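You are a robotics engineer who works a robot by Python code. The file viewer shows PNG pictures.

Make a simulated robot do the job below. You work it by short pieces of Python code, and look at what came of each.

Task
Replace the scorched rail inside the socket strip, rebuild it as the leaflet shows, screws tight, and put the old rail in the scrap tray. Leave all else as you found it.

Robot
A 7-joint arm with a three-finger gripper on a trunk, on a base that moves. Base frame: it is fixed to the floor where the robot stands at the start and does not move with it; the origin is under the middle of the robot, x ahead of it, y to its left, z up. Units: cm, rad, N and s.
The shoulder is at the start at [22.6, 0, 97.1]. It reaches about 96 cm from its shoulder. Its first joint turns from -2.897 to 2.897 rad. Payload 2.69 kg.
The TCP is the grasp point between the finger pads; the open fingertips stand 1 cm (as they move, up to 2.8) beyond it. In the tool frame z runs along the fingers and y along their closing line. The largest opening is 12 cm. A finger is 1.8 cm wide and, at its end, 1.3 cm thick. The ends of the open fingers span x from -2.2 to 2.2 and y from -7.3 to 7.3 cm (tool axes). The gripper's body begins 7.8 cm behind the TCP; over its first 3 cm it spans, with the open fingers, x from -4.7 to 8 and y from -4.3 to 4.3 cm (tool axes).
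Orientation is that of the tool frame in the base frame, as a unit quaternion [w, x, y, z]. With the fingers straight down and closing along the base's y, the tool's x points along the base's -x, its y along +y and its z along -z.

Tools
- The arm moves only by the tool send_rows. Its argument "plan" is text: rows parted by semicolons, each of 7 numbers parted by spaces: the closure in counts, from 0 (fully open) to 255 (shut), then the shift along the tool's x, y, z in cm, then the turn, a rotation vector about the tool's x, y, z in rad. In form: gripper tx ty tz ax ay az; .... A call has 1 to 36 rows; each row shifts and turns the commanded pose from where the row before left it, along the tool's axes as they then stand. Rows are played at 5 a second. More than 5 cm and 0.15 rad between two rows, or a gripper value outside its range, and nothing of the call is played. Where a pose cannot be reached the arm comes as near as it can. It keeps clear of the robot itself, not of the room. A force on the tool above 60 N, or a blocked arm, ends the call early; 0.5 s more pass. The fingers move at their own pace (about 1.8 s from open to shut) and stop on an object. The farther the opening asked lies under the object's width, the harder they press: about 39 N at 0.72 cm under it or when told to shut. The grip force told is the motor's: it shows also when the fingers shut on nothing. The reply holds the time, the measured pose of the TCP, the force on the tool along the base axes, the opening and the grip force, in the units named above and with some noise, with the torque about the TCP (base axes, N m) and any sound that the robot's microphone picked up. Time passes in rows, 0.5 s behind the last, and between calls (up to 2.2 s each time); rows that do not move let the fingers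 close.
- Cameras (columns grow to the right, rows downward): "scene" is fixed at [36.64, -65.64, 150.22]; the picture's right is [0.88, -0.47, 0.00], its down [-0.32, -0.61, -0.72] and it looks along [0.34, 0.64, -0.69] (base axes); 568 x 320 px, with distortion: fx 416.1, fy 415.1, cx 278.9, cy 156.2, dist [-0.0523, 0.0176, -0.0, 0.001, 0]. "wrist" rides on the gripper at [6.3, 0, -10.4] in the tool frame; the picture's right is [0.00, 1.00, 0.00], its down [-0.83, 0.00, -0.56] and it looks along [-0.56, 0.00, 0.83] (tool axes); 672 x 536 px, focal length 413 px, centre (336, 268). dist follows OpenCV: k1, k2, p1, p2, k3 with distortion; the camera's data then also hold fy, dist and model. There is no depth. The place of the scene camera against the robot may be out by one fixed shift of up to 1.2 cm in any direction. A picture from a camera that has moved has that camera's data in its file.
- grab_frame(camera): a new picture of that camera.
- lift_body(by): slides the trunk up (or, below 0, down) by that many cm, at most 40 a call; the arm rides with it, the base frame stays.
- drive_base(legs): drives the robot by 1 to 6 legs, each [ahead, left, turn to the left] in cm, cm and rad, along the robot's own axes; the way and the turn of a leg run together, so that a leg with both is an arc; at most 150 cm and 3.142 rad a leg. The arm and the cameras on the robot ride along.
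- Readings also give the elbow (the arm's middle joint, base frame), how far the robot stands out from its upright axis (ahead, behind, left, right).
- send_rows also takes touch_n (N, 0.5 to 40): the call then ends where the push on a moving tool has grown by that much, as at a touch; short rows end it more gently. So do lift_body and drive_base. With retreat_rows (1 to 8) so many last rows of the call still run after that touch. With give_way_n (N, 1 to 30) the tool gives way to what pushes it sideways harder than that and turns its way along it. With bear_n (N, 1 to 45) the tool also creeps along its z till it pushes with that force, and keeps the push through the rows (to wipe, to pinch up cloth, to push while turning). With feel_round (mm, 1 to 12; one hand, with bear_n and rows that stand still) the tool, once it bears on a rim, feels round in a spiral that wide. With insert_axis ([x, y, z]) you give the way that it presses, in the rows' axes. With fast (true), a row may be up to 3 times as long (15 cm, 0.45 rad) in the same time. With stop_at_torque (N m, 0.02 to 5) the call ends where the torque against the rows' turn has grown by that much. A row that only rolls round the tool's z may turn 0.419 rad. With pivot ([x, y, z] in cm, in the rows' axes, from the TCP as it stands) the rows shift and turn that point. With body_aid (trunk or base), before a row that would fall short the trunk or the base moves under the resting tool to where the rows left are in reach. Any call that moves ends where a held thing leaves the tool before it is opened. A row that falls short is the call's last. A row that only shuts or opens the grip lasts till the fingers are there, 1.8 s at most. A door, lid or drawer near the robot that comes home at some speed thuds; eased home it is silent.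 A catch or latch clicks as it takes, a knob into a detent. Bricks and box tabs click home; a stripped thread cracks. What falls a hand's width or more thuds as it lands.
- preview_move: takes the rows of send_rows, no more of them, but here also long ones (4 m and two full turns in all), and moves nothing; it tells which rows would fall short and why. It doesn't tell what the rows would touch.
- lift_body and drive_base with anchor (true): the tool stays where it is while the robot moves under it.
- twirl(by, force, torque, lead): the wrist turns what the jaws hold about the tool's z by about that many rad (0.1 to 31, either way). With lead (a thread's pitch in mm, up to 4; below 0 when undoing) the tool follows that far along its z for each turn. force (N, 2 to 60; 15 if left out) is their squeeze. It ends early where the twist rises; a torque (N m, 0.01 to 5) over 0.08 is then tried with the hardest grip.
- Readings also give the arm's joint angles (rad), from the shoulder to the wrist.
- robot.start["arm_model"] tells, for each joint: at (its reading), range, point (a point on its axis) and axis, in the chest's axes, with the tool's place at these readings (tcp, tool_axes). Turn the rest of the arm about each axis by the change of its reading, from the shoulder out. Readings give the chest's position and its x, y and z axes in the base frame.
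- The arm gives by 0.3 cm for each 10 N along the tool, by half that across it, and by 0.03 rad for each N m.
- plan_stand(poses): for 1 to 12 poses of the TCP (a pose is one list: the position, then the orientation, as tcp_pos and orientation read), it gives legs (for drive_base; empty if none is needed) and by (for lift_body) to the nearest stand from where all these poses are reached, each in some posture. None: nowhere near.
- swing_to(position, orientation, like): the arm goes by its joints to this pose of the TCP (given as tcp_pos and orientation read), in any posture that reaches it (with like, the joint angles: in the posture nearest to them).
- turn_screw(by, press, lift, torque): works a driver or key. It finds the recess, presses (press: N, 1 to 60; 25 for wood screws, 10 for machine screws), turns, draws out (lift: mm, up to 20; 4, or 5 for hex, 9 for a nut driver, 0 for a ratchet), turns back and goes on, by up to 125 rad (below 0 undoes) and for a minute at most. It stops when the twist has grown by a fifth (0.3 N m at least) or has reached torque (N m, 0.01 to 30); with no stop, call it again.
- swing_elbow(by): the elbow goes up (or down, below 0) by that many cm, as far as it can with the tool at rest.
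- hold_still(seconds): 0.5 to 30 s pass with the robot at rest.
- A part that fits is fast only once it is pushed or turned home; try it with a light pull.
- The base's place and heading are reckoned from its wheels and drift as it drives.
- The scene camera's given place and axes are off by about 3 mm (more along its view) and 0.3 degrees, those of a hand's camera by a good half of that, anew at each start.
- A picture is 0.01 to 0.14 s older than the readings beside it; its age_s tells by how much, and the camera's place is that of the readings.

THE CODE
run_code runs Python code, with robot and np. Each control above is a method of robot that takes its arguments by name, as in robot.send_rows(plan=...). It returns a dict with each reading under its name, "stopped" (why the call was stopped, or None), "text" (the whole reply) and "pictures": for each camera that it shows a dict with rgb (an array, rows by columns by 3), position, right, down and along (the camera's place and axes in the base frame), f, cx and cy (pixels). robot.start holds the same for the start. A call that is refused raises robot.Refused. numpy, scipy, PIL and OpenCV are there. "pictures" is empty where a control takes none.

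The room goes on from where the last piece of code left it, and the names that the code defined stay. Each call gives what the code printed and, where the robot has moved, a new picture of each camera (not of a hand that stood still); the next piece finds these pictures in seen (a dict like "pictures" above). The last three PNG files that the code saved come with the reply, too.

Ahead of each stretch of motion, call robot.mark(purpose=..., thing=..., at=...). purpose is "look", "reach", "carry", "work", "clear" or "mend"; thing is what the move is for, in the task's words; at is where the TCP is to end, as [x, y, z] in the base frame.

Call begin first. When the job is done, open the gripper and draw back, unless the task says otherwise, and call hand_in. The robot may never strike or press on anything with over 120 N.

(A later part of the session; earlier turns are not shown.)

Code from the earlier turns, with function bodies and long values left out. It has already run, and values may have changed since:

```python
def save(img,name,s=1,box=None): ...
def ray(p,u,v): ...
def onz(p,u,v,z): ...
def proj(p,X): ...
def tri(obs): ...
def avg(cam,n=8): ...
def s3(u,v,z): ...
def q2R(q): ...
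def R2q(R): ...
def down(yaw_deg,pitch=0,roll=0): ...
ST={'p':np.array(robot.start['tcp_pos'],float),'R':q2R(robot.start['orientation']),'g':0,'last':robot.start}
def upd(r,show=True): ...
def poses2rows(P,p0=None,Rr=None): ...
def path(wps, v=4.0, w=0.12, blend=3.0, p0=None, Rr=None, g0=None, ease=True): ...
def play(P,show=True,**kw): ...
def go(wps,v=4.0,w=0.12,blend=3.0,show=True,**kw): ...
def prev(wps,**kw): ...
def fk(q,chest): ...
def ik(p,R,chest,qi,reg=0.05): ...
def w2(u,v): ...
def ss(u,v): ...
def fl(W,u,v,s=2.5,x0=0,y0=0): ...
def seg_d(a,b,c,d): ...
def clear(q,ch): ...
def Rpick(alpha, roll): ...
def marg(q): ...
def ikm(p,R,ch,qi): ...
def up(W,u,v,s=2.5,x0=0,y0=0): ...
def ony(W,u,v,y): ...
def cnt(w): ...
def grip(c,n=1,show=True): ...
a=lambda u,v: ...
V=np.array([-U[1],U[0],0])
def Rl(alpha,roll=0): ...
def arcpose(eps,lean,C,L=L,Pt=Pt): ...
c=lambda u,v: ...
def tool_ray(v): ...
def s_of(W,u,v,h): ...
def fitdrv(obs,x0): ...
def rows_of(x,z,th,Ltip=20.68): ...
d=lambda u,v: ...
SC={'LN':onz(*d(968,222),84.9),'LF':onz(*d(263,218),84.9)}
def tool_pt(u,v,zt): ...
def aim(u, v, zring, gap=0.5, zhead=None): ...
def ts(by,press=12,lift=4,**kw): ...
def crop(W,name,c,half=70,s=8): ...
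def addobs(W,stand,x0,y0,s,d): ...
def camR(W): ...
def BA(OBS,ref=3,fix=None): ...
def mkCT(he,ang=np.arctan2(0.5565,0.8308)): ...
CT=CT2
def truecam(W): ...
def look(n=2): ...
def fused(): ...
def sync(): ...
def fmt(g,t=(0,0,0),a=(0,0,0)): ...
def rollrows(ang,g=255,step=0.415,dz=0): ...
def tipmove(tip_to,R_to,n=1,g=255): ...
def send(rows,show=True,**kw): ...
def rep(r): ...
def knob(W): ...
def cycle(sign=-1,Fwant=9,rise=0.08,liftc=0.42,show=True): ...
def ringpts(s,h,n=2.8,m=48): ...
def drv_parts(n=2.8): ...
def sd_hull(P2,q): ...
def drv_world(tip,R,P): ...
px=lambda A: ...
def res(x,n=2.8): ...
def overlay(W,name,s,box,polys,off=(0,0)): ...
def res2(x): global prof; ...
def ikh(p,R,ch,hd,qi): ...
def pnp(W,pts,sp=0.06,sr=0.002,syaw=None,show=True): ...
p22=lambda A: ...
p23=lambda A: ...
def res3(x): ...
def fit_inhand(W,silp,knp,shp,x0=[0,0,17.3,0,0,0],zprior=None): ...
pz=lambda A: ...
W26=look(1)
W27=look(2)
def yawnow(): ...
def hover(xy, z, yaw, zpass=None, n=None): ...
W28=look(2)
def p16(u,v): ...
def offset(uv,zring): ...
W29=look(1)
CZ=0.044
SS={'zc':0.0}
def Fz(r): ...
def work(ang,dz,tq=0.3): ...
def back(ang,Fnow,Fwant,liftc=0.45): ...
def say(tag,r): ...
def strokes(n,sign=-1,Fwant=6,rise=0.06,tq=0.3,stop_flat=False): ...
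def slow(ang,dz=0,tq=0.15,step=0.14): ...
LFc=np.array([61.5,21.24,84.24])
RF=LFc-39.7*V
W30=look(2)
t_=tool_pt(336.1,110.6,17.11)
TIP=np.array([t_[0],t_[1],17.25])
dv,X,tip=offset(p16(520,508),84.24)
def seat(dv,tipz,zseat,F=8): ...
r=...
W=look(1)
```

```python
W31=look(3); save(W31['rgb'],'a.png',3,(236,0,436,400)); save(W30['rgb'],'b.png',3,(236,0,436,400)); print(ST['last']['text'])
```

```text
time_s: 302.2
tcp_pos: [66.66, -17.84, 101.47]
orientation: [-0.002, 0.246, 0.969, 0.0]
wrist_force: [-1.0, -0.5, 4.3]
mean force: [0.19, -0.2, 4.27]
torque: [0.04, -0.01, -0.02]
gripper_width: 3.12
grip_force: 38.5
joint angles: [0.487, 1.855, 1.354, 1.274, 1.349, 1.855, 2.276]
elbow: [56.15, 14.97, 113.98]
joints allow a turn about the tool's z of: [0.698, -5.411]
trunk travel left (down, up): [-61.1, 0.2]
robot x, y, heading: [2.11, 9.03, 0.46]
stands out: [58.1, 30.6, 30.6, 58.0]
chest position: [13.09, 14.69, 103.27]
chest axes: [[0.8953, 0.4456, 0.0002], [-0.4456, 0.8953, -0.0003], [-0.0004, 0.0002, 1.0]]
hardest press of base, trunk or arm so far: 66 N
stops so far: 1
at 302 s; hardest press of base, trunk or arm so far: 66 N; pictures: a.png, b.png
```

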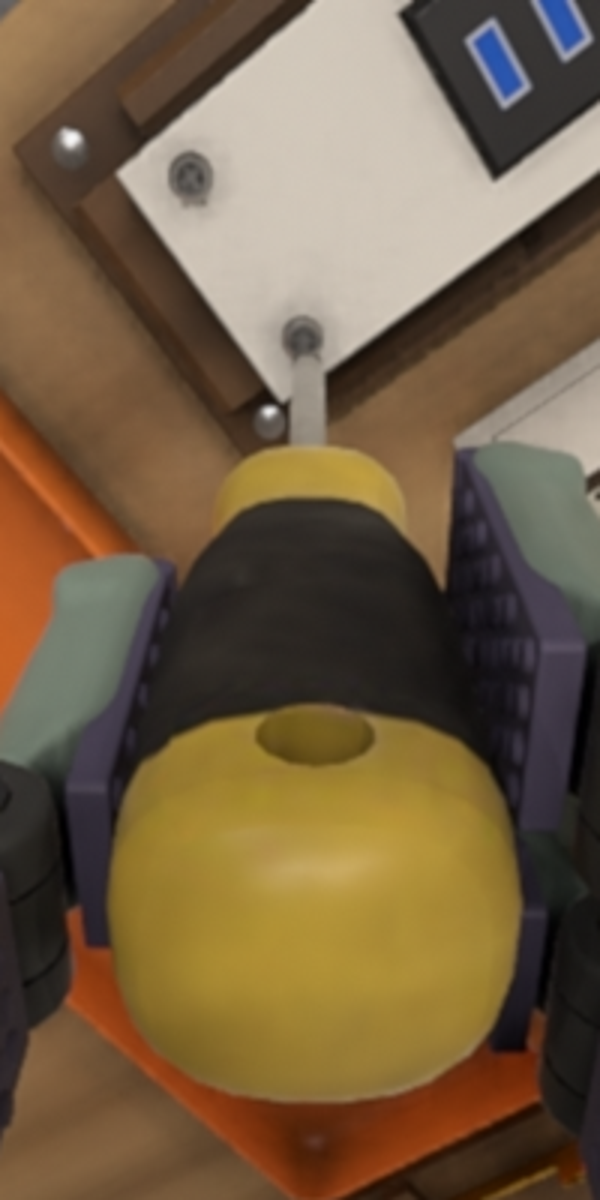

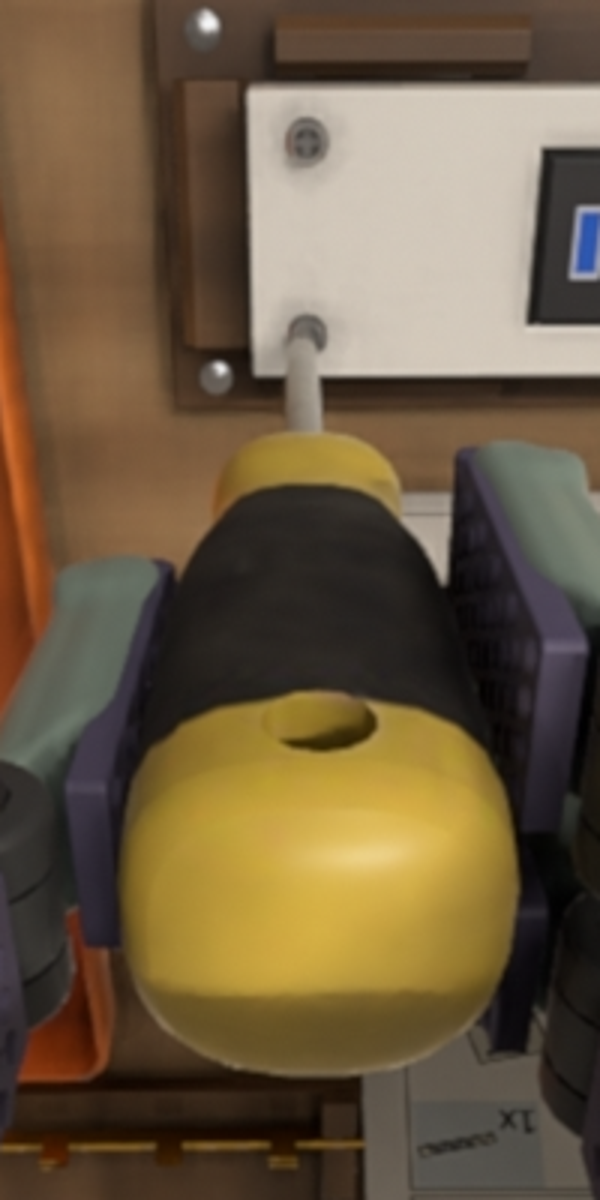

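```python
xa=fit_inhand(W30,pz([(121,880),(137,985),(210,1052),(320,1076),(435,1052),(502,980),(520,880),(490,735),(148,740),(180,600),(452,595)]),pz([(216,490),(248,444),(308,433),(366,442),(397,480)]),pz([(288,360),(287,425),(318,360),(323,425)]))
xb=fit_inhand(W31,pz([(110,905),(127,1010),(200,1078),(315,1102),(435,1078),(503,1003),(522,905),(492,755),(140,755),(176,612),(456,610)]),pz([(217,505),(250,458),(310,446),(370,456),(402,496)]),pz([(292,372),(290,438),(323,372),(327,438)]))
print(fitdrv(dict(rear=232,black=161.5,knob=144.3,butt=358.7,wid=131),[0,1.7,0]))
print(fitdrv(dict(rear=236.7,black=166.2,knob=148.7,butt=367.3,wid=135.5),[0,1.7,0]))
```

```text
tip [-0.08  0.01 17.18] at z=0 [0.09 0.12 0.  ] roll 3.21567757537773 rms 0.7288649752516949
tip [-0.31  0.12 16.84] at z=0 [0.1 0.1 0. ] roll 1.8958040779741052 rms 0.7996946941983736
x,z [0.34 1.03] deg -0.5697267999105343 res [-3.58  4.28 -3.21  2.5  -2.43] tip [ 0.18 16.71]
[ 0.34  1.03 -0.01]
x,z [0.34 0.71] deg -1.5634130603488554 res [-3.79  3.8  -2.98  2.92 -2.97] tip [-0.09 16.38]
[ 0.34  0.71 -0.03]
at 302 s; hardest press of base, trunk or arm so far: 66 N; pictures: none, as the robot has not moved
```

```python
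from scipy.ndimage import map_coordinates, gaussian_filter
def ringfit(W,c0,rad=None,amax=115,search=4.0,show=False):
    g=gaussian_filter(W['rgb'].mean(2),0.5); rad=rad or 6.55
    an=np.radians(np.linspace(-amax,amax,47)); dx,dy=np.sin(an),-np.cos(an)*1.07
    def score(c,r):
        o=map_coordinates(g,[c[1]+dy*(r+0.9),c[0]+dx*(r+0.9)],order=1); i=map_coordinates(g,[c[1]+dy*(r-0.7),c[0]+dx*(r-0.7)],order=1)
        return np.mean(np.tanh((o-i)/(o+1)*4))
    best=max(((score((c0[0]+a,c0[1]+b),rad),c0[0]+a,c0[1]+b) for a in np.arange(-search,search+.01,.5) for b in np.arange(-search,search+.01,.5)))
    best=max(((score((best[1]+a,best[2]+b),rad),best[1]+a,best[2]+b) for a in np.arange(-.5,.51,.1) for b in np.arange(-.5,.51,.1)))
    return np.array(best[1:]),best[0]
for Wt,c in [(W28,p16(507,413)),(W29,p16(481,502)),(W30,p16(520,508)),(W31,p16(494,520)),(W27,p16(462,425)),(W26,p16(472,492))]: print(np.array(c),ringfit(Wt,(336,109)))
def shank(W,rows=(122,132)):
    g=W['rgb'][rows[0]:rows[1],322:352].mean(0); d=np.abs(np.diff(g,axis=0)).sum(1); return d
robot.mark(purpose='mend',thing='driver tip back into the far right screw',at=list(np.round(ST['p'],1)))
r=send([fmt(255,(0,0,-0.35)),fmt(255,(0,0,-0.25))])
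W32=look(3); save(W32['rgb'],'a.png',16,(306,80,366,140)); print(ringfit(W32,(336,110)),knob(W32))
```

```text
[337.22 105.34] (array([337.1, 105.4]), np.float64(0.8019201378177435))
[335.59 110.91] (array([335.5, 111.2]), np.float64(0.8279014686477059))
[338.03 111.28] (array([337.7, 111.2]), np.float64(0.7962848803132148))
[336.41 112.03] (array([336.3, 111.9]), np.float64(0.7855858662424178))
[334.41 106.09] (array([337.4, 104.5]), np.float64(0.5120395558932351))
[335.03 110.28] (array([338.6, 108.1]), np.float64(0.5101403514411917))
t 303.0 p [ 66.8  -17.95 101.81] tip [ 66.62 -17.91  84.56] ypr [-28.04   0.32  -0.13] F [-0.1, -0.4, -0.3] T [-0.04, 0.03, 0.05] w 3.12 gf 38.8 q [0.49 1.86 1.35 1.26 1.35 1.86 2.28] stop None
(array([336. , 110.9]), np.float64(0.7617795544112711)) 149.18
at 303 s; hardest press of base, trunk or arm so far: 66 N; pictures: scene, wrist, a.png
```

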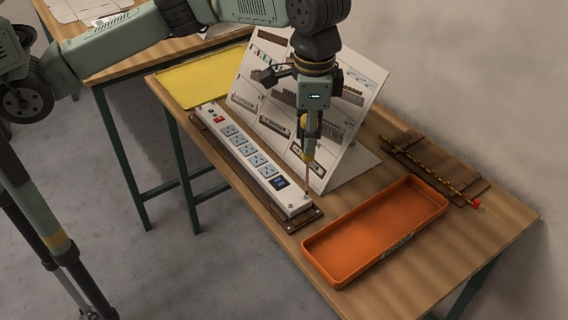

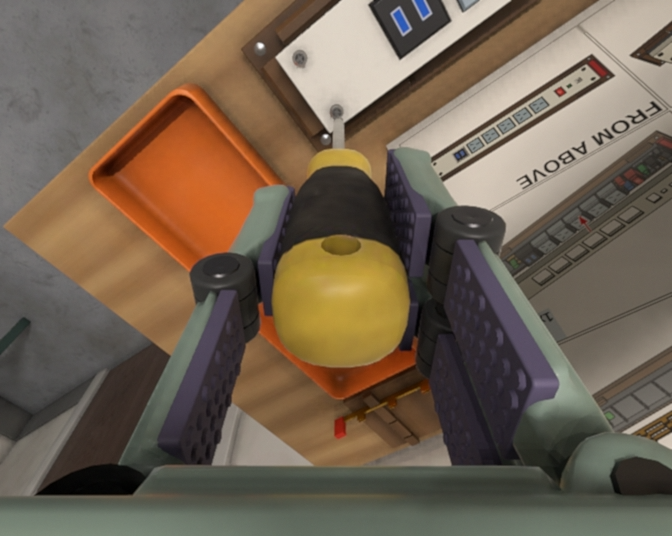

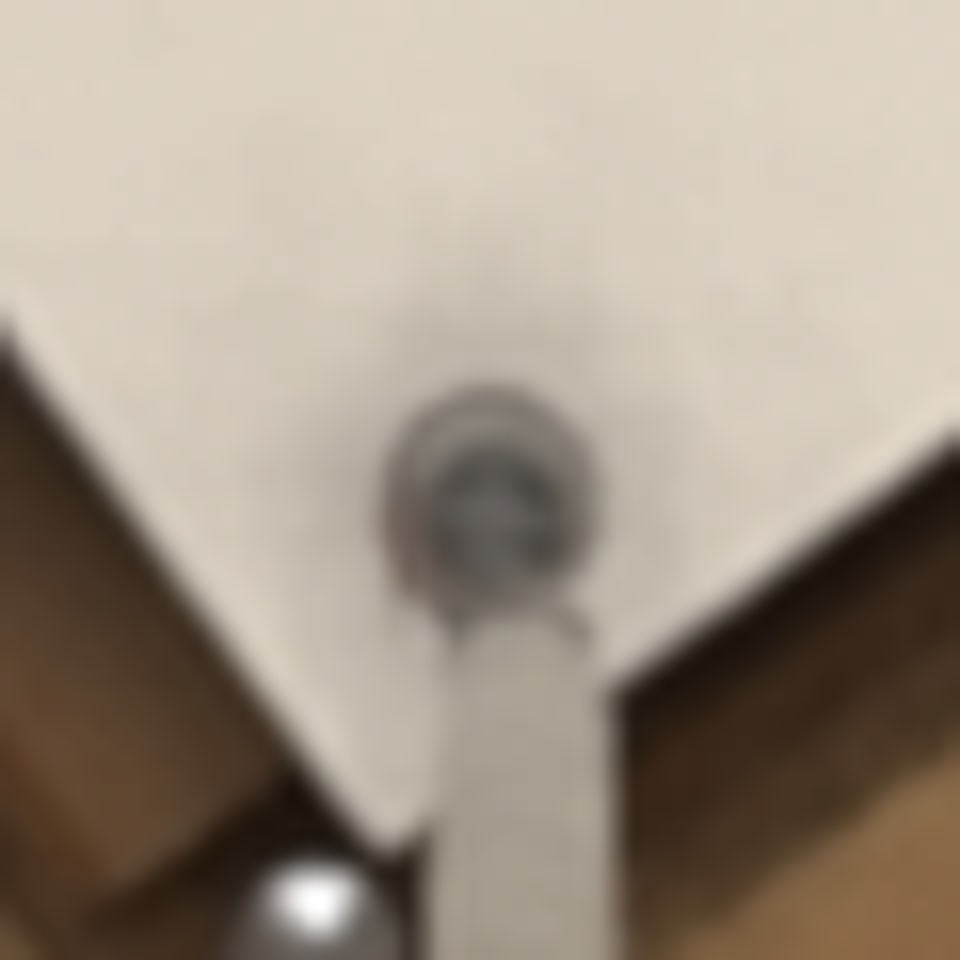

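```python
t_=tool_pt(337.4,116.2,16.78); TIP=np.array([t_[0],t_[1],16.92]); print(TIP); K0=149.18
SCR={'turned':8.8,'z0':84.06}
def zseat(): return SCR['z0']+min(0.41,max(0,SCR['turned'])*0.0120)
def Fz(r): return r.get('mean force',r['wrist_force'])[2]+0.7
def aimseat(F=6,maxoff=0.35):
    W=look(2); tip=ST['p']+ST['R'].apply(TIP); zr=zseat()+0.16
    guess=proj(CT,np.array([TIP[0],TIP[1],TIP[2]+tip[2]-zr]))
    c,sc_=ringfit(W,guess,search=5); dv,X,tip=offset(c,zr)
    if sc_<0.55 or np.hypot(dv[0],dv[1])>maxoff: print('AIM?',c,guess,sc_,dv); return None
    d=tip[2]-zseat()+CZ*F; d0=max(0.0,tip[2]-zseat()-0.55)
    r=send([fmt(255,(dv[0],dv[1],d0))]+[fmt(255,(0,0,(d-d0)/3))]*3+[fmt(255)]*3,show=False); print('   dv',dv[:2],'score %.2f'%sc_,end=''); return r
def say(tag,r):
    k=knob(look(1)); tip=ST['p']+ST['R'].apply(TIP)
    print(tag,'turned %.1f'%SCR['turned'],'tip',tip,'F',np.array(r.get('mean force',r['wrist_force'])),'T',r['torque'],'knob',k,'q',np.array(r['joint angles'])[[0,1,6]],r['stopped'] or '',[l for l in r['text'].split('\n') if 'sound' in l or 'heard' in l or 'leant' in l] or '')
    return k
def unseat_back(ang,liftc=0.68):
    upz=liftc+CZ*max(Fz(ST['last']),0)
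    return send([fmt(255,(0,0,-upz*0.5)),fmt(255,(0,0,-upz*0.5)),fmt(255)]+rollrows(ang),show=False,pivot=list(TIP))
def work(ang,tq=0.25,step=0.4):
    z0=zseat(); SCR['turned']-=ang; dz=z0-zseat()
    n=int(np.ceil(abs(ang)/step))+1; w=np.ones(n); w[0]=w[-1]=0.5; w/=w.sum()
    return send([fmt(255,(0,0,dz*k),(0,0,ang*k)) for k in w]+[fmt(255)]*2,show=False,pivot=list(TIP),stop_at_torque=tq)
def strokes(n,sign=-1,F=6,first_back=True,step=0.4,tq=0.25):
    for i in range(n):
        if i>0 or first_back:
            r=unseat_back(-sign*4.712)
            if r['stopped'] or abs(knob(look(1))-K0)>1.0: say('BACK?',r); return False
        r=aimseat(F)
        if r is None: return False
        k=say(' seat',r); tz=ST['p'][2]-TIP[2]
        if r['stopped'] or abs(k-K0)>1.0 or Fz(r)>F+4.5 or Fz(r)<1.5 or tz>zseat()+0.2: print('CHECK'); return False
        r=work(sign*4.712,tq,step); k=say('      end',r)
        if r['stopped'] or abs(k-K0)>1.0: print('CHECK'); return False
    return True
robot.mark(purpose='work',thing='far right screw (undo)',at=list(np.round(ST['p'],1)))
ok=strokes(2,first_back=False)
W=look(1); save(W['rgb'],'a.png',16,(306,80,366,140))
```

```text
[-0.19  0.07 16.92]
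   dv [ 0.16 -0.09] score 0.76 seat turned 8.8 tip [ 66.7  -17.96  84.14] F [0.03 0.49 5.61] T [0.07, 0.04, -0.02] knob 149.18 q [0.48 1.85 2.27]  
      end turned 13.5 tip [ 66.74 -18.04  84.25] F [-0.23 -0.36  8.35] T [0.04, 0.12, -0.04] knob 149.2 q [ 0.46  2.03 -2.37]  
BACK? turned 13.5 tip [ 66.81 -17.93  84.87] F [ 0.3 -0.1 -0.7] T [0.01, 0.01, -0.01] knob 152.79 q [0.49 1.86 2.28]
at 311 s; hardest press of base, trunk or arm so far: 66 N; pictures: scene, wrist, a.png
```

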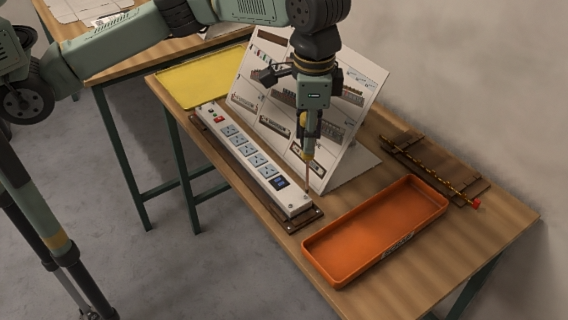

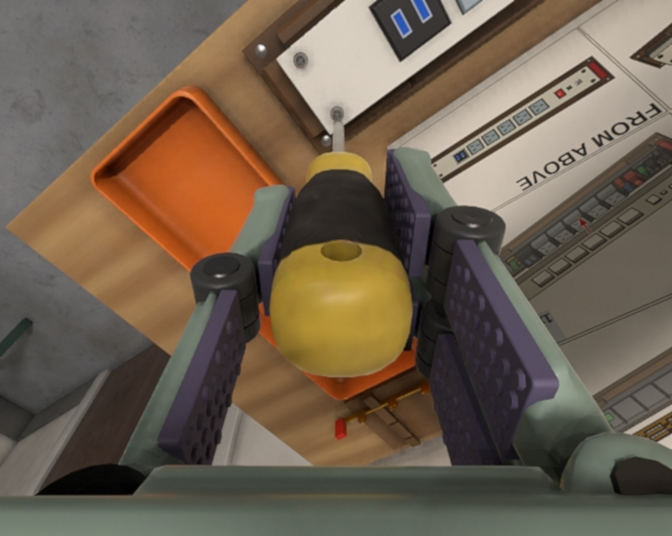

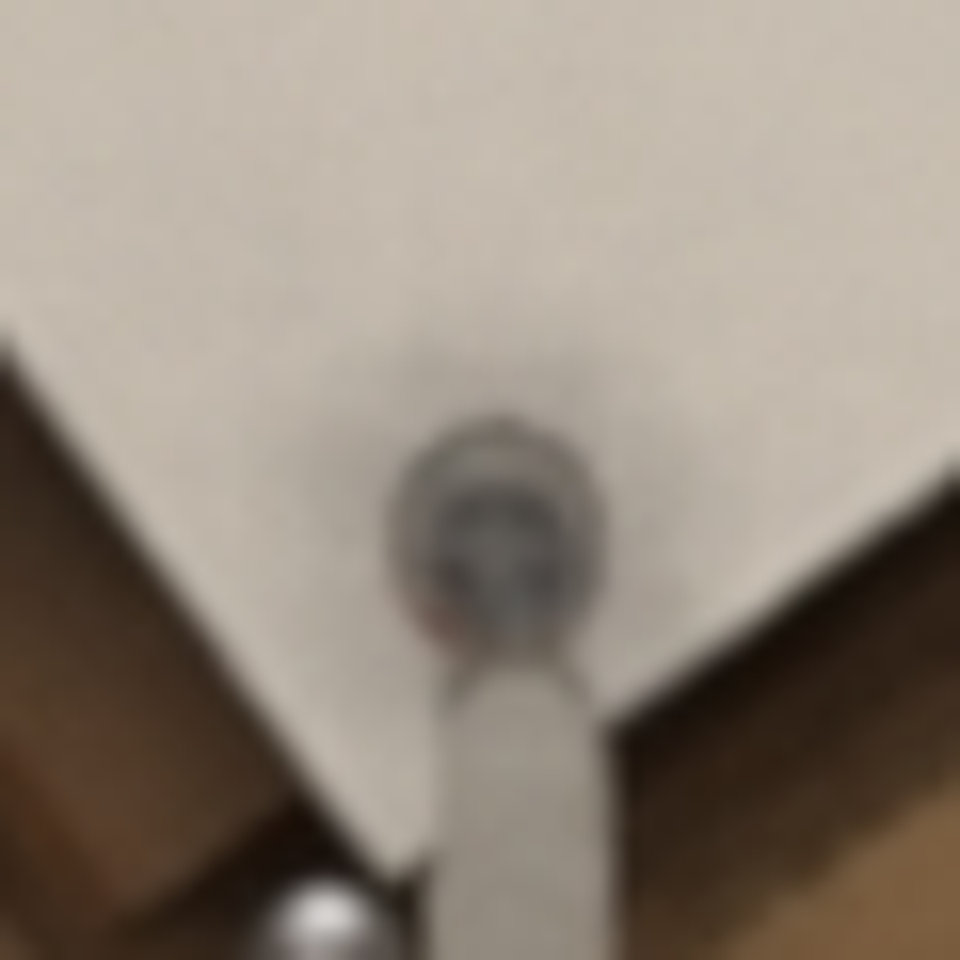

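```python
def buttrow(W):
    im=W['rgb'][345:420,333:350].mean(1); s=((im[:,0]+im[:,1])/2-im[:,2])/(im.mean(1)+5); q=im[:,1]/(im[:,0]+1)
    d=np.abs(np.diff(im,axis=0)).sum(1); i=np.argmax(d); w=d[max(i-2,0):i+3]; return round(345.5+max(i-2,0)+(w@np.arange(len(w)))/w.sum(),1)
W33=look(3); print([buttrow(W) for W in (W29,W30,W31,W32,W33)],knob(W33))
t_=tool_pt(337.6,119.6,16.44); TIP=np.array([t_[0],t_[1],16.58]); print(TIP); K0=knob(W33)
ok=strokes(1,first_back=False)
W=look(1); save(W['rgb'],'a.png',16,(306,80,366,140))
if ok:
    upz=0.68+CZ*Fz(ST['last'])
    r=send([fmt(255,(0,0,-upz*k)) for k in (0.15,0.15,0.15,0.15,0.15,0.25)],show=False); say('lifted',r)
    W=look(1); save(W['rgb'],'b.png',16,(306,80,366,140))
```

```text
[np.float64(410.0), np.float64(358.5), np.float64(367.1), np.float64(367.2), np.float64(376.7)] 152.8
[-0.31  0.08 16.58]
   dv [ 0.19 -0.07] score 0.74 seat turned 13.5 tip [ 66.71 -17.88  84.24] F [-0.03  0.65  2.8 ] T [0.11, 0.01, 0.02] knob 152.77 q [0.48 1.85 2.26]  
      end turned 18.2 tip [ 66.78 -18.    84.25] F [ 0.62 -0.01  7.17] T [0.0, -0.16, 0.0] knob 152.47 q [ 0.45  1.99 -2.39]  
lifted turned 18.2 tip [ 66.67 -18.08  84.98] F [ 0.1  0.2 -0.9] T [0.03, 0.03, -0.02] knob 152.53 q [ 0.46  2.   -2.38]
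at 317 s; hardest press of base, trunk or arm so far: 66 N; pictures: scene, wrist, a.png, b.png
```

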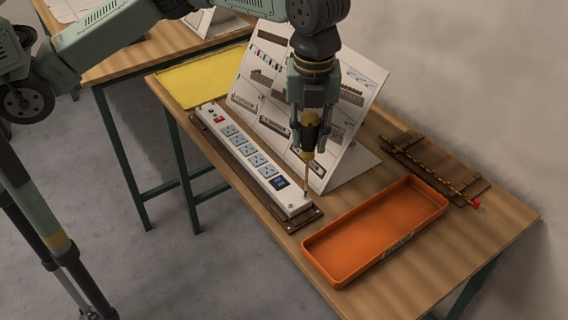

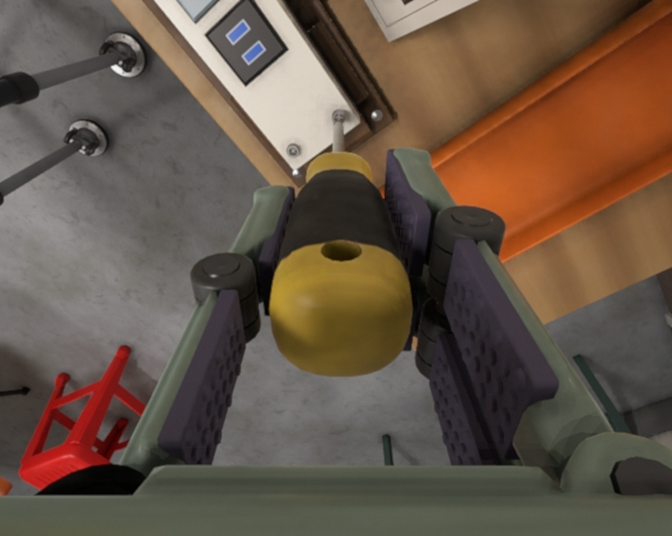

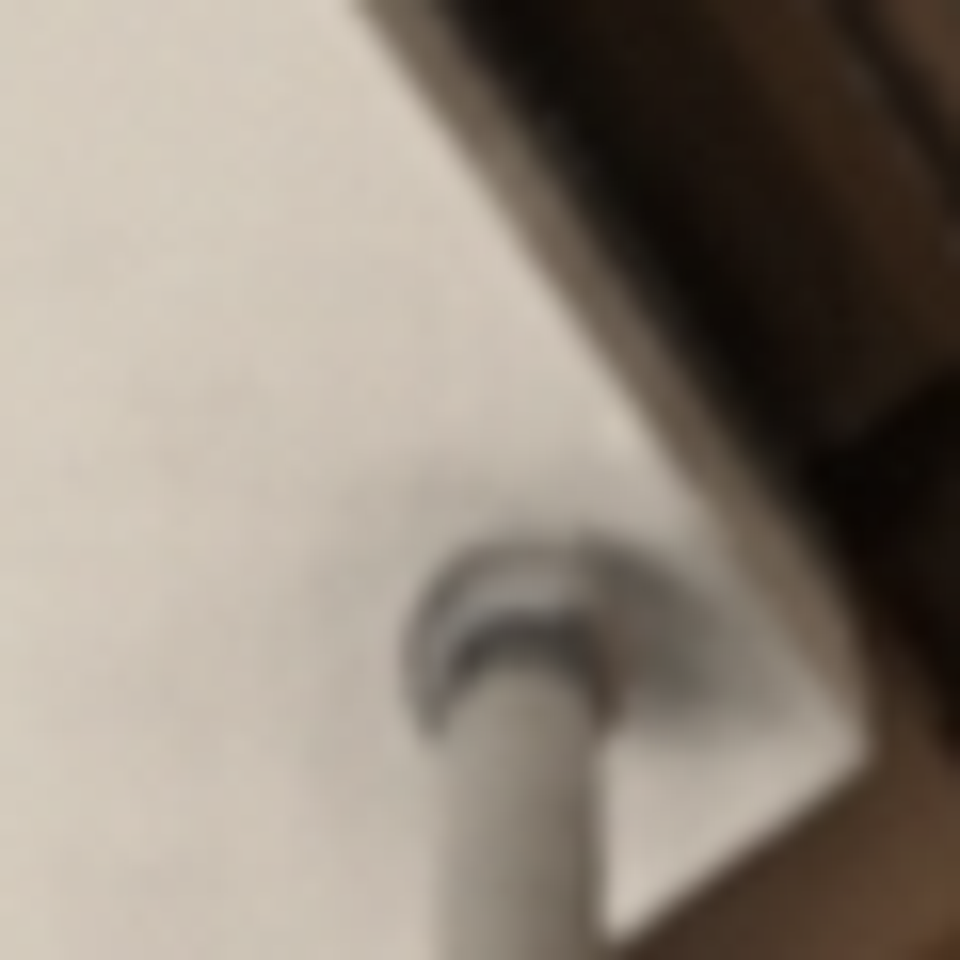

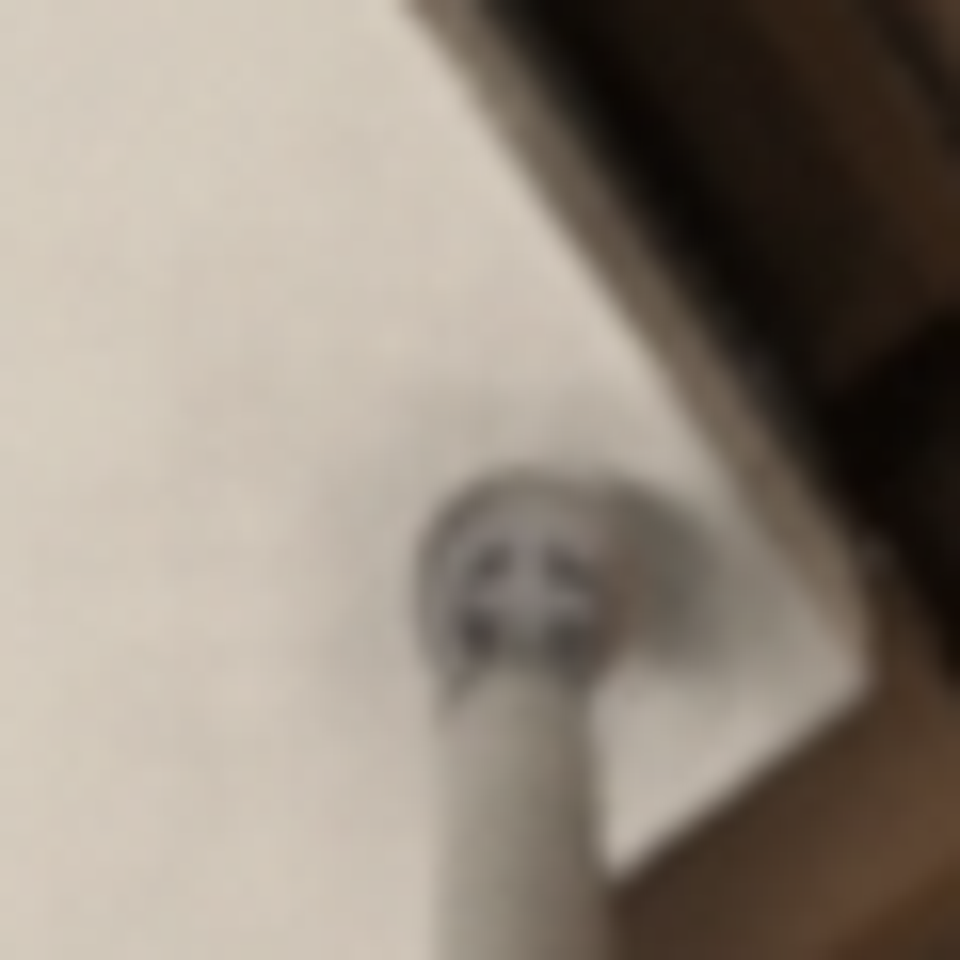

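```python
r=send(rollrows(4.712),show=False,pivot=list(TIP)); k=say('back',r)
def unseat_back(ang,liftc=0.68):
    upz=liftc+CZ*max(Fz(ST['last']),0)
    return send([fmt(255,(0,0,-upz*k)) for k in (0.15,0.15,0.15,0.15,0.15,0.25)]+[fmt(255)]+rollrows(ang),show=False,pivot=list(TIP))
if abs(k-K0)<1: ok=strokes(3,first_back=False)
W=look(1); save(W['rgb'],'a.png',16,(306,80,366,140))
```

```text
back turned 18.2 tip [ 66.73 -17.94  84.92] F [ 0.2  0.2 -0.7] T [-0.02, -0.02, -0.01] knob 155.3 q [0.48 1.87 2.27]
at 320 s; hardest press of base, trunk or arm so far: 66 N; pictures: scene, wrist, a.png
```

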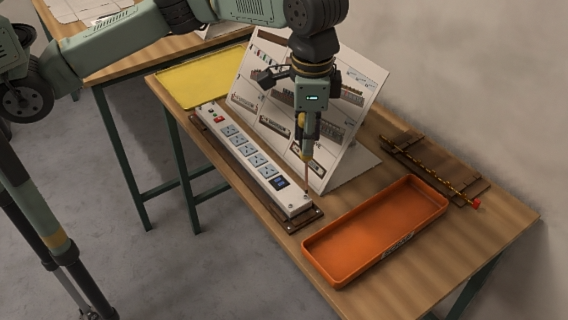

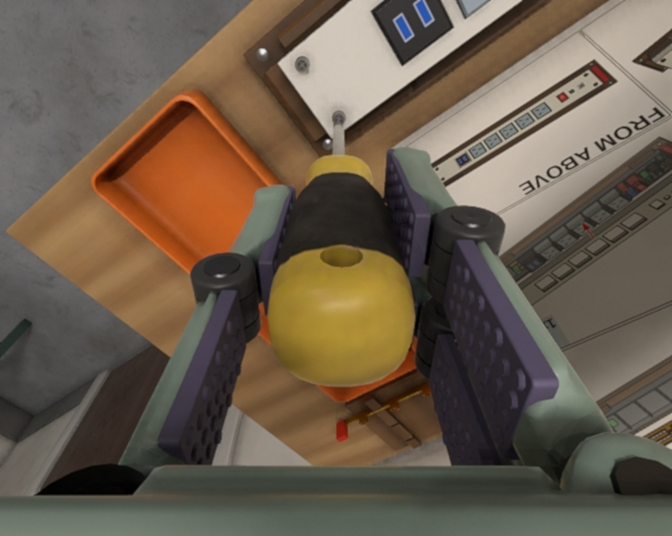

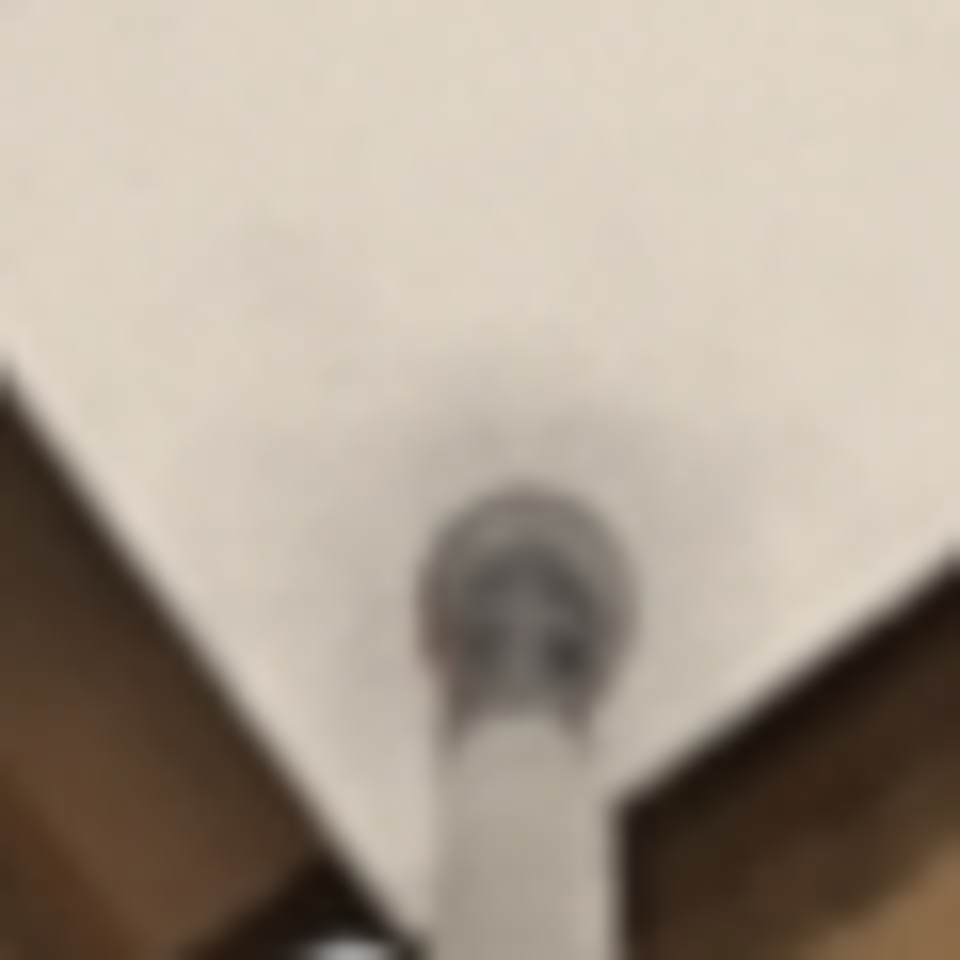

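```python
W34=look(3); print(buttrow(W34),knob(W34))
t_=tool_pt(337.8,123.0,16.1); TIP=np.array([t_[0],t_[1],16.24]); print(TIP); K0=knob(W34)
ok=strokes(1,first_back=False,F=9,step=0.28)
W=look(1); save(W['rgb'],'a.png',16,(306,80,366,140))
if ok:
    upz=2.0+CZ*Fz(ST['last'])
    r=send([fmt(255,(0,0,-upz*k)) for k in (0.12,0.18,0.35,0.35)],show=False); say('lifted',r)
    for i in range(4):
        r=send(rollrows(4.712/4),show=False,pivot=list(TIP)); say('  part',r); print('      ',r['joint angles'],r['chest position'],r['trunk travel left (down, up)'])
```

```text
386.4 155.28
[-0.43  0.1  16.24]
   dv [0.12 0.04] score 0.78 seat turned 18.2 tip [ 66.77 -17.99  84.27] F [-0.19  0.39  6.42] T [0.1, -0.04, 0.01] knob 155.31 q [0.47 1.85 2.26]  
      end turned 22.9 tip [ 66.84 -18.09  84.29] F [ 0.23 -0.02  6.01] T [-0.08, -0.07, 0.0] knob 155.42 q [ 0.44  2.03 -2.38]  
lifted turned 22.9 tip [ 66.75 -17.99  86.13] F [ 0.1  0.3 -1.6] T [0.02, -0.02, 0.04] knob 155.56 q [ 0.46  2.05 -2.36]  
  part turned 22.9 tip [ 66.83 -17.98  86.23] F [ 0.6 -0.5 -0.8] T [0.04, -0.01, 0.0] knob 155.24 q [ 0.48  1.97 -1.21]  
       [0.48, 1.969, 1.482, 1.237, 1.213, 1.778, -1.206] [13.2, 14.63, 103.22] [-61.1, 0.2]
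  part turned 22.9 tip [ 66.89 -18.08  86.22] F [-0.2  0.  -1.1] T [0.01, -0.06, 0.05] knob 155.28 q [ 0.5   1.91 -0.05]  
       [0.499, 1.906, 1.398, 1.232, 1.299, 1.834, -0.054] [13.04, 14.66, 103.2] [-61.1, 0.2]
  part turned 22.9 tip [ 66.81 -17.95  86.2 ] F [-0.1  0.4 -1. ] T [0.0, 0.01, 0.0] knob 155.55 q [0.5  1.87 1.09]  
       [0.499, 1.869, 1.349, 1.255, 1.34, 1.868, 1.094] [13.05, 14.68, 103.35] [-61.1, 0.2]
  part turned 22.9 tip [ 66.75 -17.86  86.22] F [-0.2 -0.6 -0.9] T [0.01, 0.01, -0.01] knob 155.24 q [0.48 1.86 2.27]  
       [0.485, 1.864, 1.337, 1.271, 1.34, 1.874, 2.274] [13.04, 14.67, 103.3] [-61.1, 0.2]
at 331 s; hardest press of base, trunk or arm so far: 66 N; pictures: scene, wrist, a.png
```

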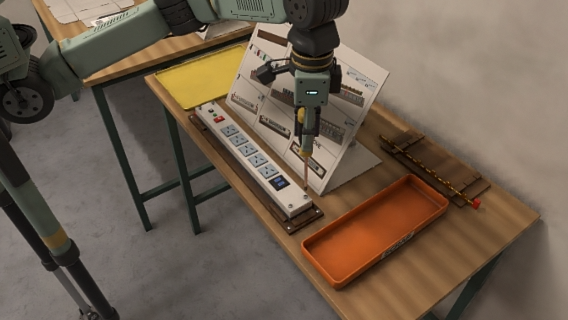

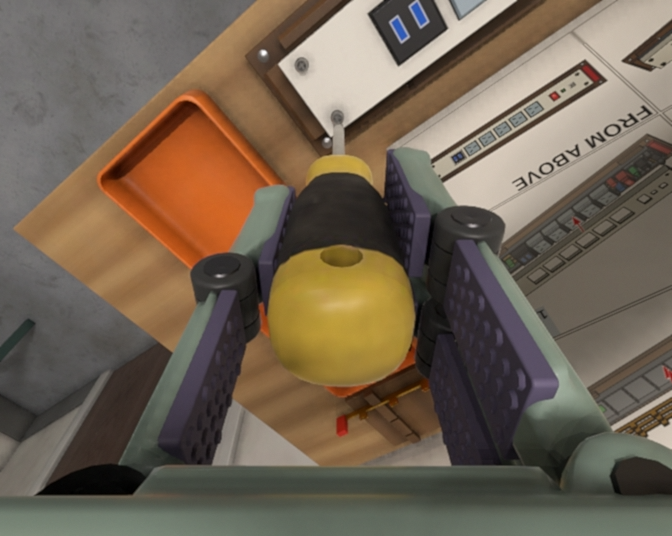

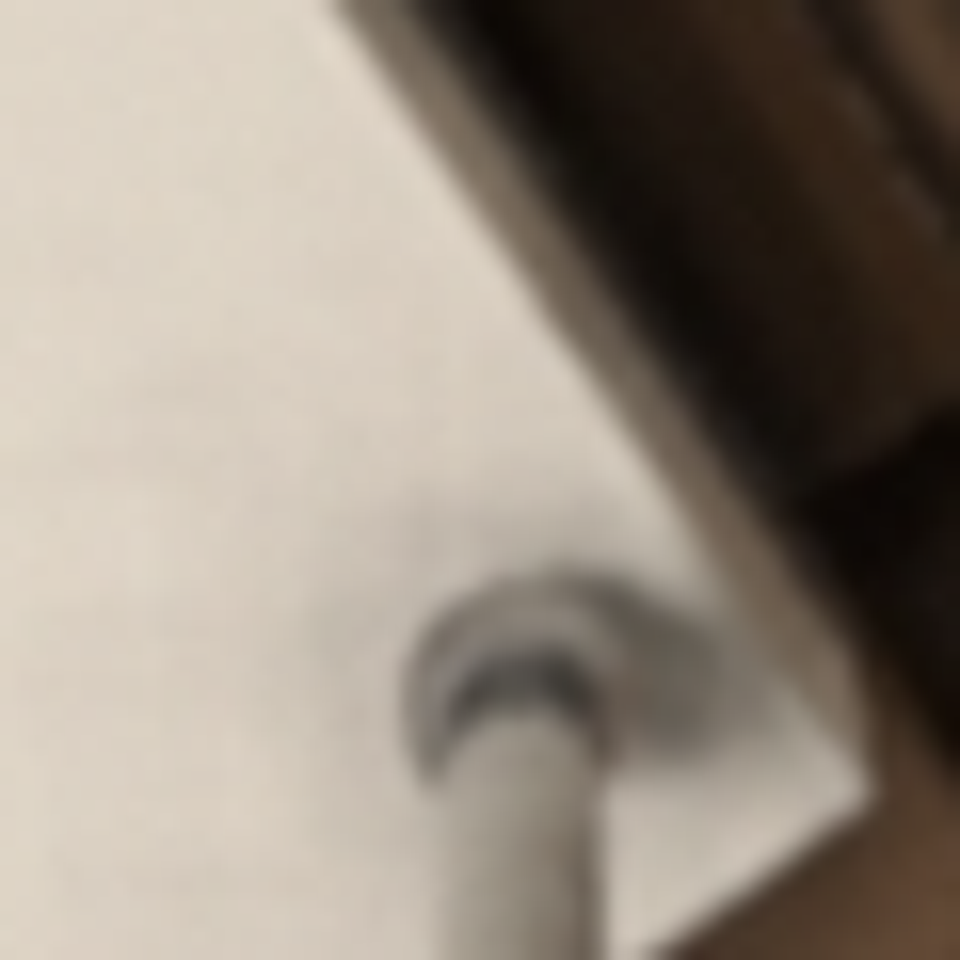

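```python
def eased(ang,step):
    n=int(np.ceil(abs(ang)/step))+1; w=np.ones(n); w[0]=w[-1]=0.5; w/=w.sum()
    return [fmt(255,a=(0,0,ang*k)) for k in w]
def unseat_back(ang,liftc=2.0):
    upz=liftc+CZ*max(Fz(ST['last']),0)
    return send([fmt(255,(0,0,-upz*k)) for k in (0.12,0.2,0.38,0.3)]+eased(ang,0.38)+[fmt(255),fmt(255,(0,0,(liftc-0.75)*0.6)),fmt(255,(0,0,(liftc-0.75)*0.4))],show=False,pivot=list(TIP))
r=send([fmt(255,(0,0,0.7)),fmt(255,(0,0,0.45))],show=False)
ok=strokes(3,first_back=False,F=8,step=0.28)
W=look(1); save(W['rgb'],'a.png',16,(306,80,366,140))
```

```text
dv [-0.06 -0.01] score 0.78 seat turned 22.9 tip [ 66.7  -17.92  84.3 ] F [-0.48  0.23  5.73] T [0.11, 0.06, 0.01] knob 155.31 q [0.48 1.84 2.26]  
      end turned 27.6 tip [ 66.83 -18.05  84.36] F [-0.27 -0.09  6.78] T [0.02, 0.06, -0.03] knob 155.43 q [ 0.45  2.03 -2.37]  
BACK? turned 27.6 tip [ 66.85 -17.85  85.  ] F [-0.5  0.  -0.9] T [0.01, -0.01, 0.02] knob 156.55 q [0.48 1.84 2.26]
at 342 s; hardest press of base, trunk or arm so far: 66 N; pictures: scene, wrist, a.png
```

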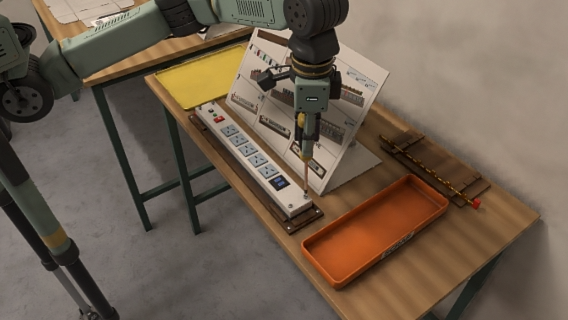

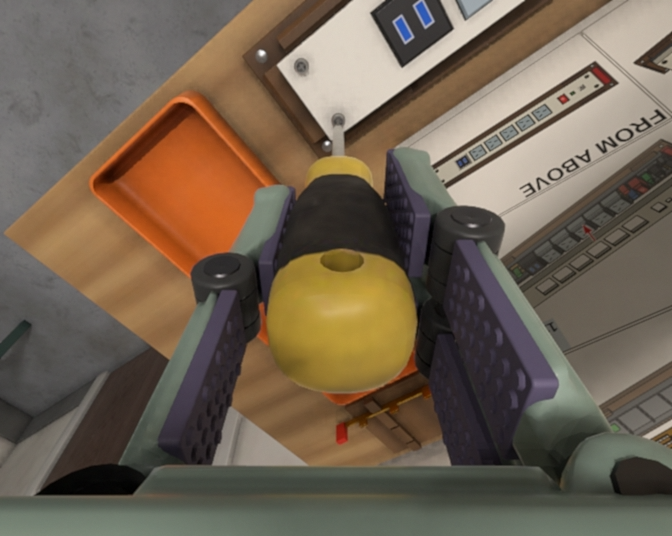

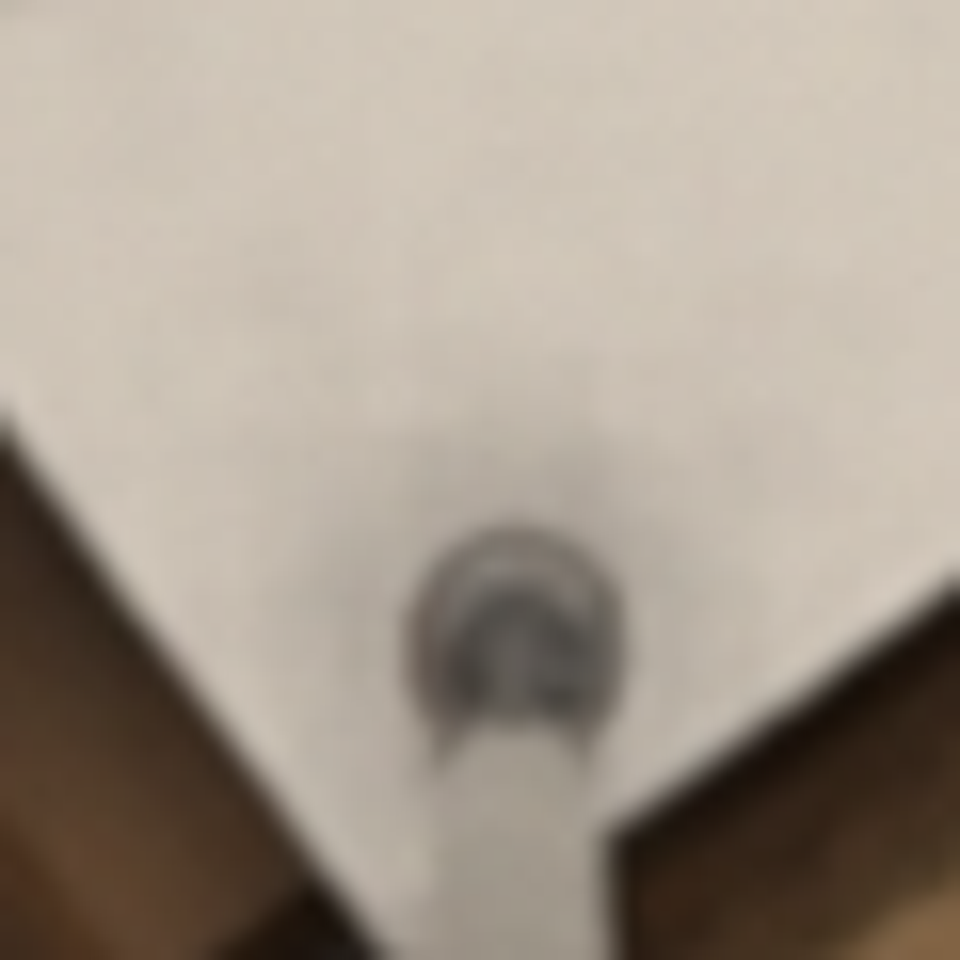

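```python
W35=look(3); print(buttrow(W35),knob(W35))
zt_=16.24-(buttrow(W35)-386.4)/9.7*0.34
t_=tool_pt(337.5,124.0,zt_-0.14); TIP=np.array([t_[0],t_[1],zt_]); print(TIP); K0=knob(W35)
def unseat_back(ang,liftc=0.9,step=0.25):
    upz=liftc+CZ*max(Fz(ST['last']),0)
    return send([fmt(255,(0,0,-upz*k)) for k in (0.25,0.4,0.35)]+eased(ang,step),show=False,pivot=list(TIP))
ok=strokes(3,first_back=False,F=7,step=0.28)
W=look(1); save(W['rgb'],'a.png',16,(306,80,366,140))
```

```text
393.2 156.58
[-0.43  0.08 16.  ]
   dv [0.07 0.02] score 0.78 seat turned 27.6 tip [ 66.77 -17.99  84.45] F [ 0.14 -0.05  3.85] T [-0.01, -0.05, 0.01] knob 156.59 q [0.47 1.83 2.25]  
      end turned 32.4 tip [ 66.82 -17.98  84.46] F [ 0.19 -0.54  6.13] T [-0.04, 0.05, 0.0] knob 156.54 q [ 0.45  2.03 -2.37]  
   dv [ 0.   -0.01] score 0.76 seat turned 32.4 tip [ 66.8  -18.05  84.57] F [0.   0.47 6.33] T [0.05, -0.04, 0.02] knob 156.58 q [0.47 1.83 2.26]  
      end turned 37.1 tip [ 66.79 -18.04  84.53] F [0.8  0.25 5.4 ] T [0.0, -0.01, 0.05] knob 156.53 q [ 0.45  2.   -2.38]  
   dv [0.   0.08] score 0.78 seat turned 37.1 tip [ 66.91 -17.91  84.27] F [0.24 0.34 0.98] T [-0.03, -0.1, 0.01] knob 157.25 q [0.47 1.83 2.25]  
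      end turned 41.8 tip [ 66.73 -18.11  84.31] F [-0.01 -1.78  0.11] T [-0.24, 0.01, -0.01] knob 157.41 q [ 0.44  2.01 -2.38]
at 370 s; hardest press of base, trunk or arm so far: 66 N; pictures: scene, wrist, a.png
```

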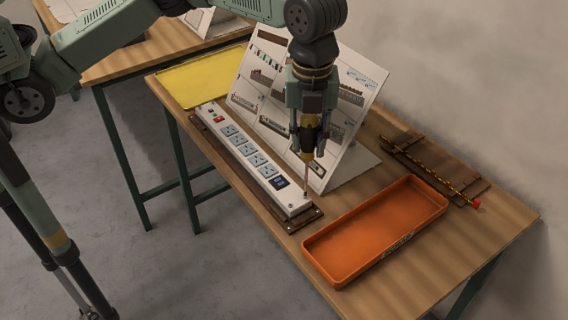

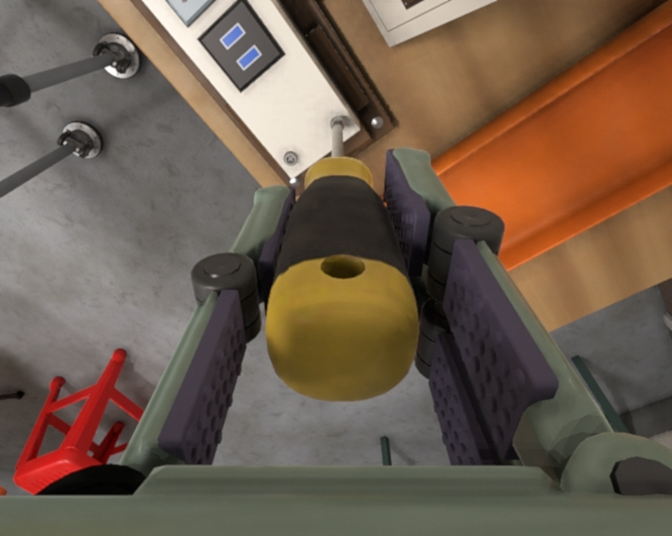

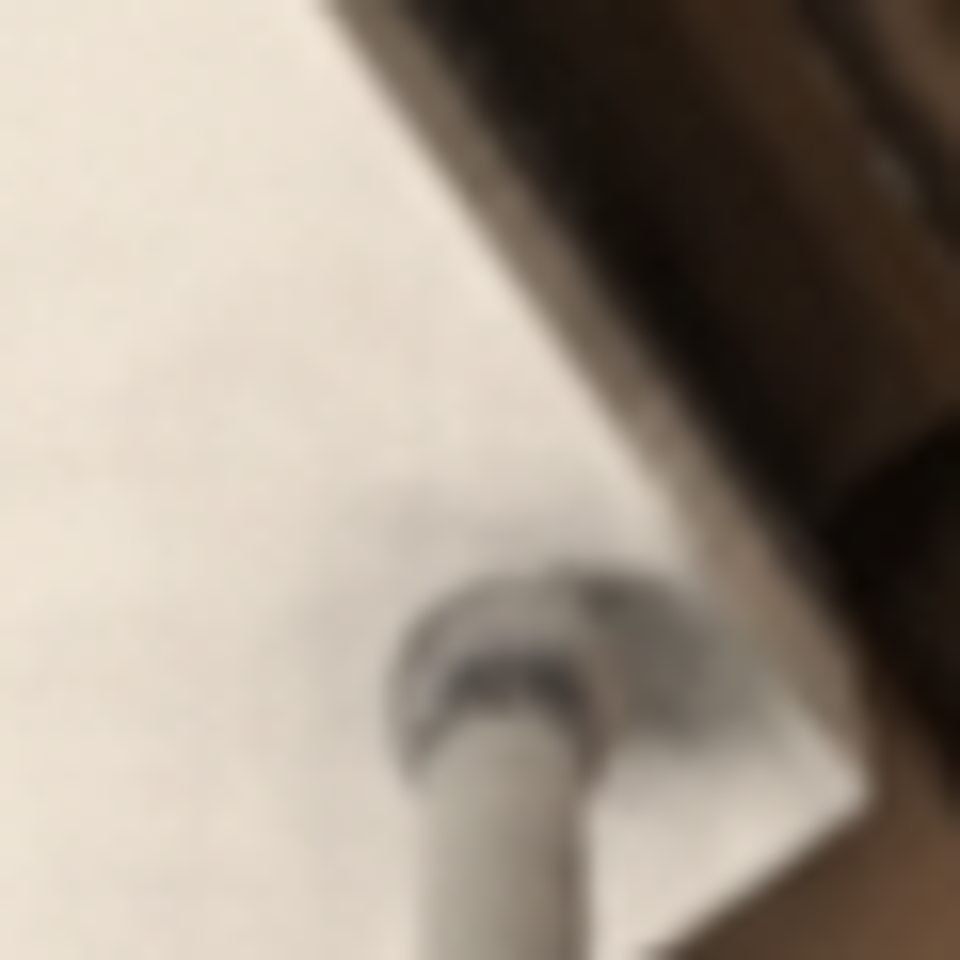

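```python
W36=look(3); print(buttrow(W36),knob(W36))
zt_=16.24-(buttrow(W36)-386.4)/10*0.34; t_=tool_pt(337.0,123.2,zt_-0.14); TIP=np.array([t_[0],t_[1],zt_]); print(TIP)
G=196
_fmt=fmt
def fmt(g,t=(0,0,0),a=(0,0,0)): return _fmt(G if g==255 else g,t,a)
robot.mark(purpose='reach',thing='near right screw',at=list(np.round(SC['RN']+[0,0,16.5],1)))
y0=yawnow(); pe=np.r_[SC['RN'][:2],85.6]-down(7.3).apply(TIP)
up_=ST['p']+[0,0,pe[2]-ST['p'][2]]
P=[(ST['p']+[0,0,0.5],ST['R'],255),(up_,down(y0),G),((up_+pe)/2,down(y0-7),G),(pe,down(y0-14),G)]
r=send(poses2rows(P)+eased(np.radians(y0-14-7.3),0.28)+[fmt(255,(0,0,0.6))]); ST['g']=G
W37=look(3); print(buttrow(W37),knob(W37),ringfit(W37,(337,120))); save(W37['rgb'],'a.png',16,(306,90,366,150))
```

```text
401.0 157.42
[-0.32  0.04 15.74]
t 374.3 p [ 62.84 -18.42 100.6 ] tip [ 63.12 -18.23  84.86] ypr [7.07 0.06 0.4 ] F [0.1, 0.2, 0.4] T [-0.01, 0.03, -0.01] w 3.06 gf 13.3 q [0.46 1.88 1.38 1.41 1.29 1.81 1.54] stop None
401.4 157.63 (array([334.6, 117.1]), np.float64(0.7758397704920813))
at 374 s; hardest press of base, trunk or arm so far: 66 N; pictures: scene, wrist, a.png
```

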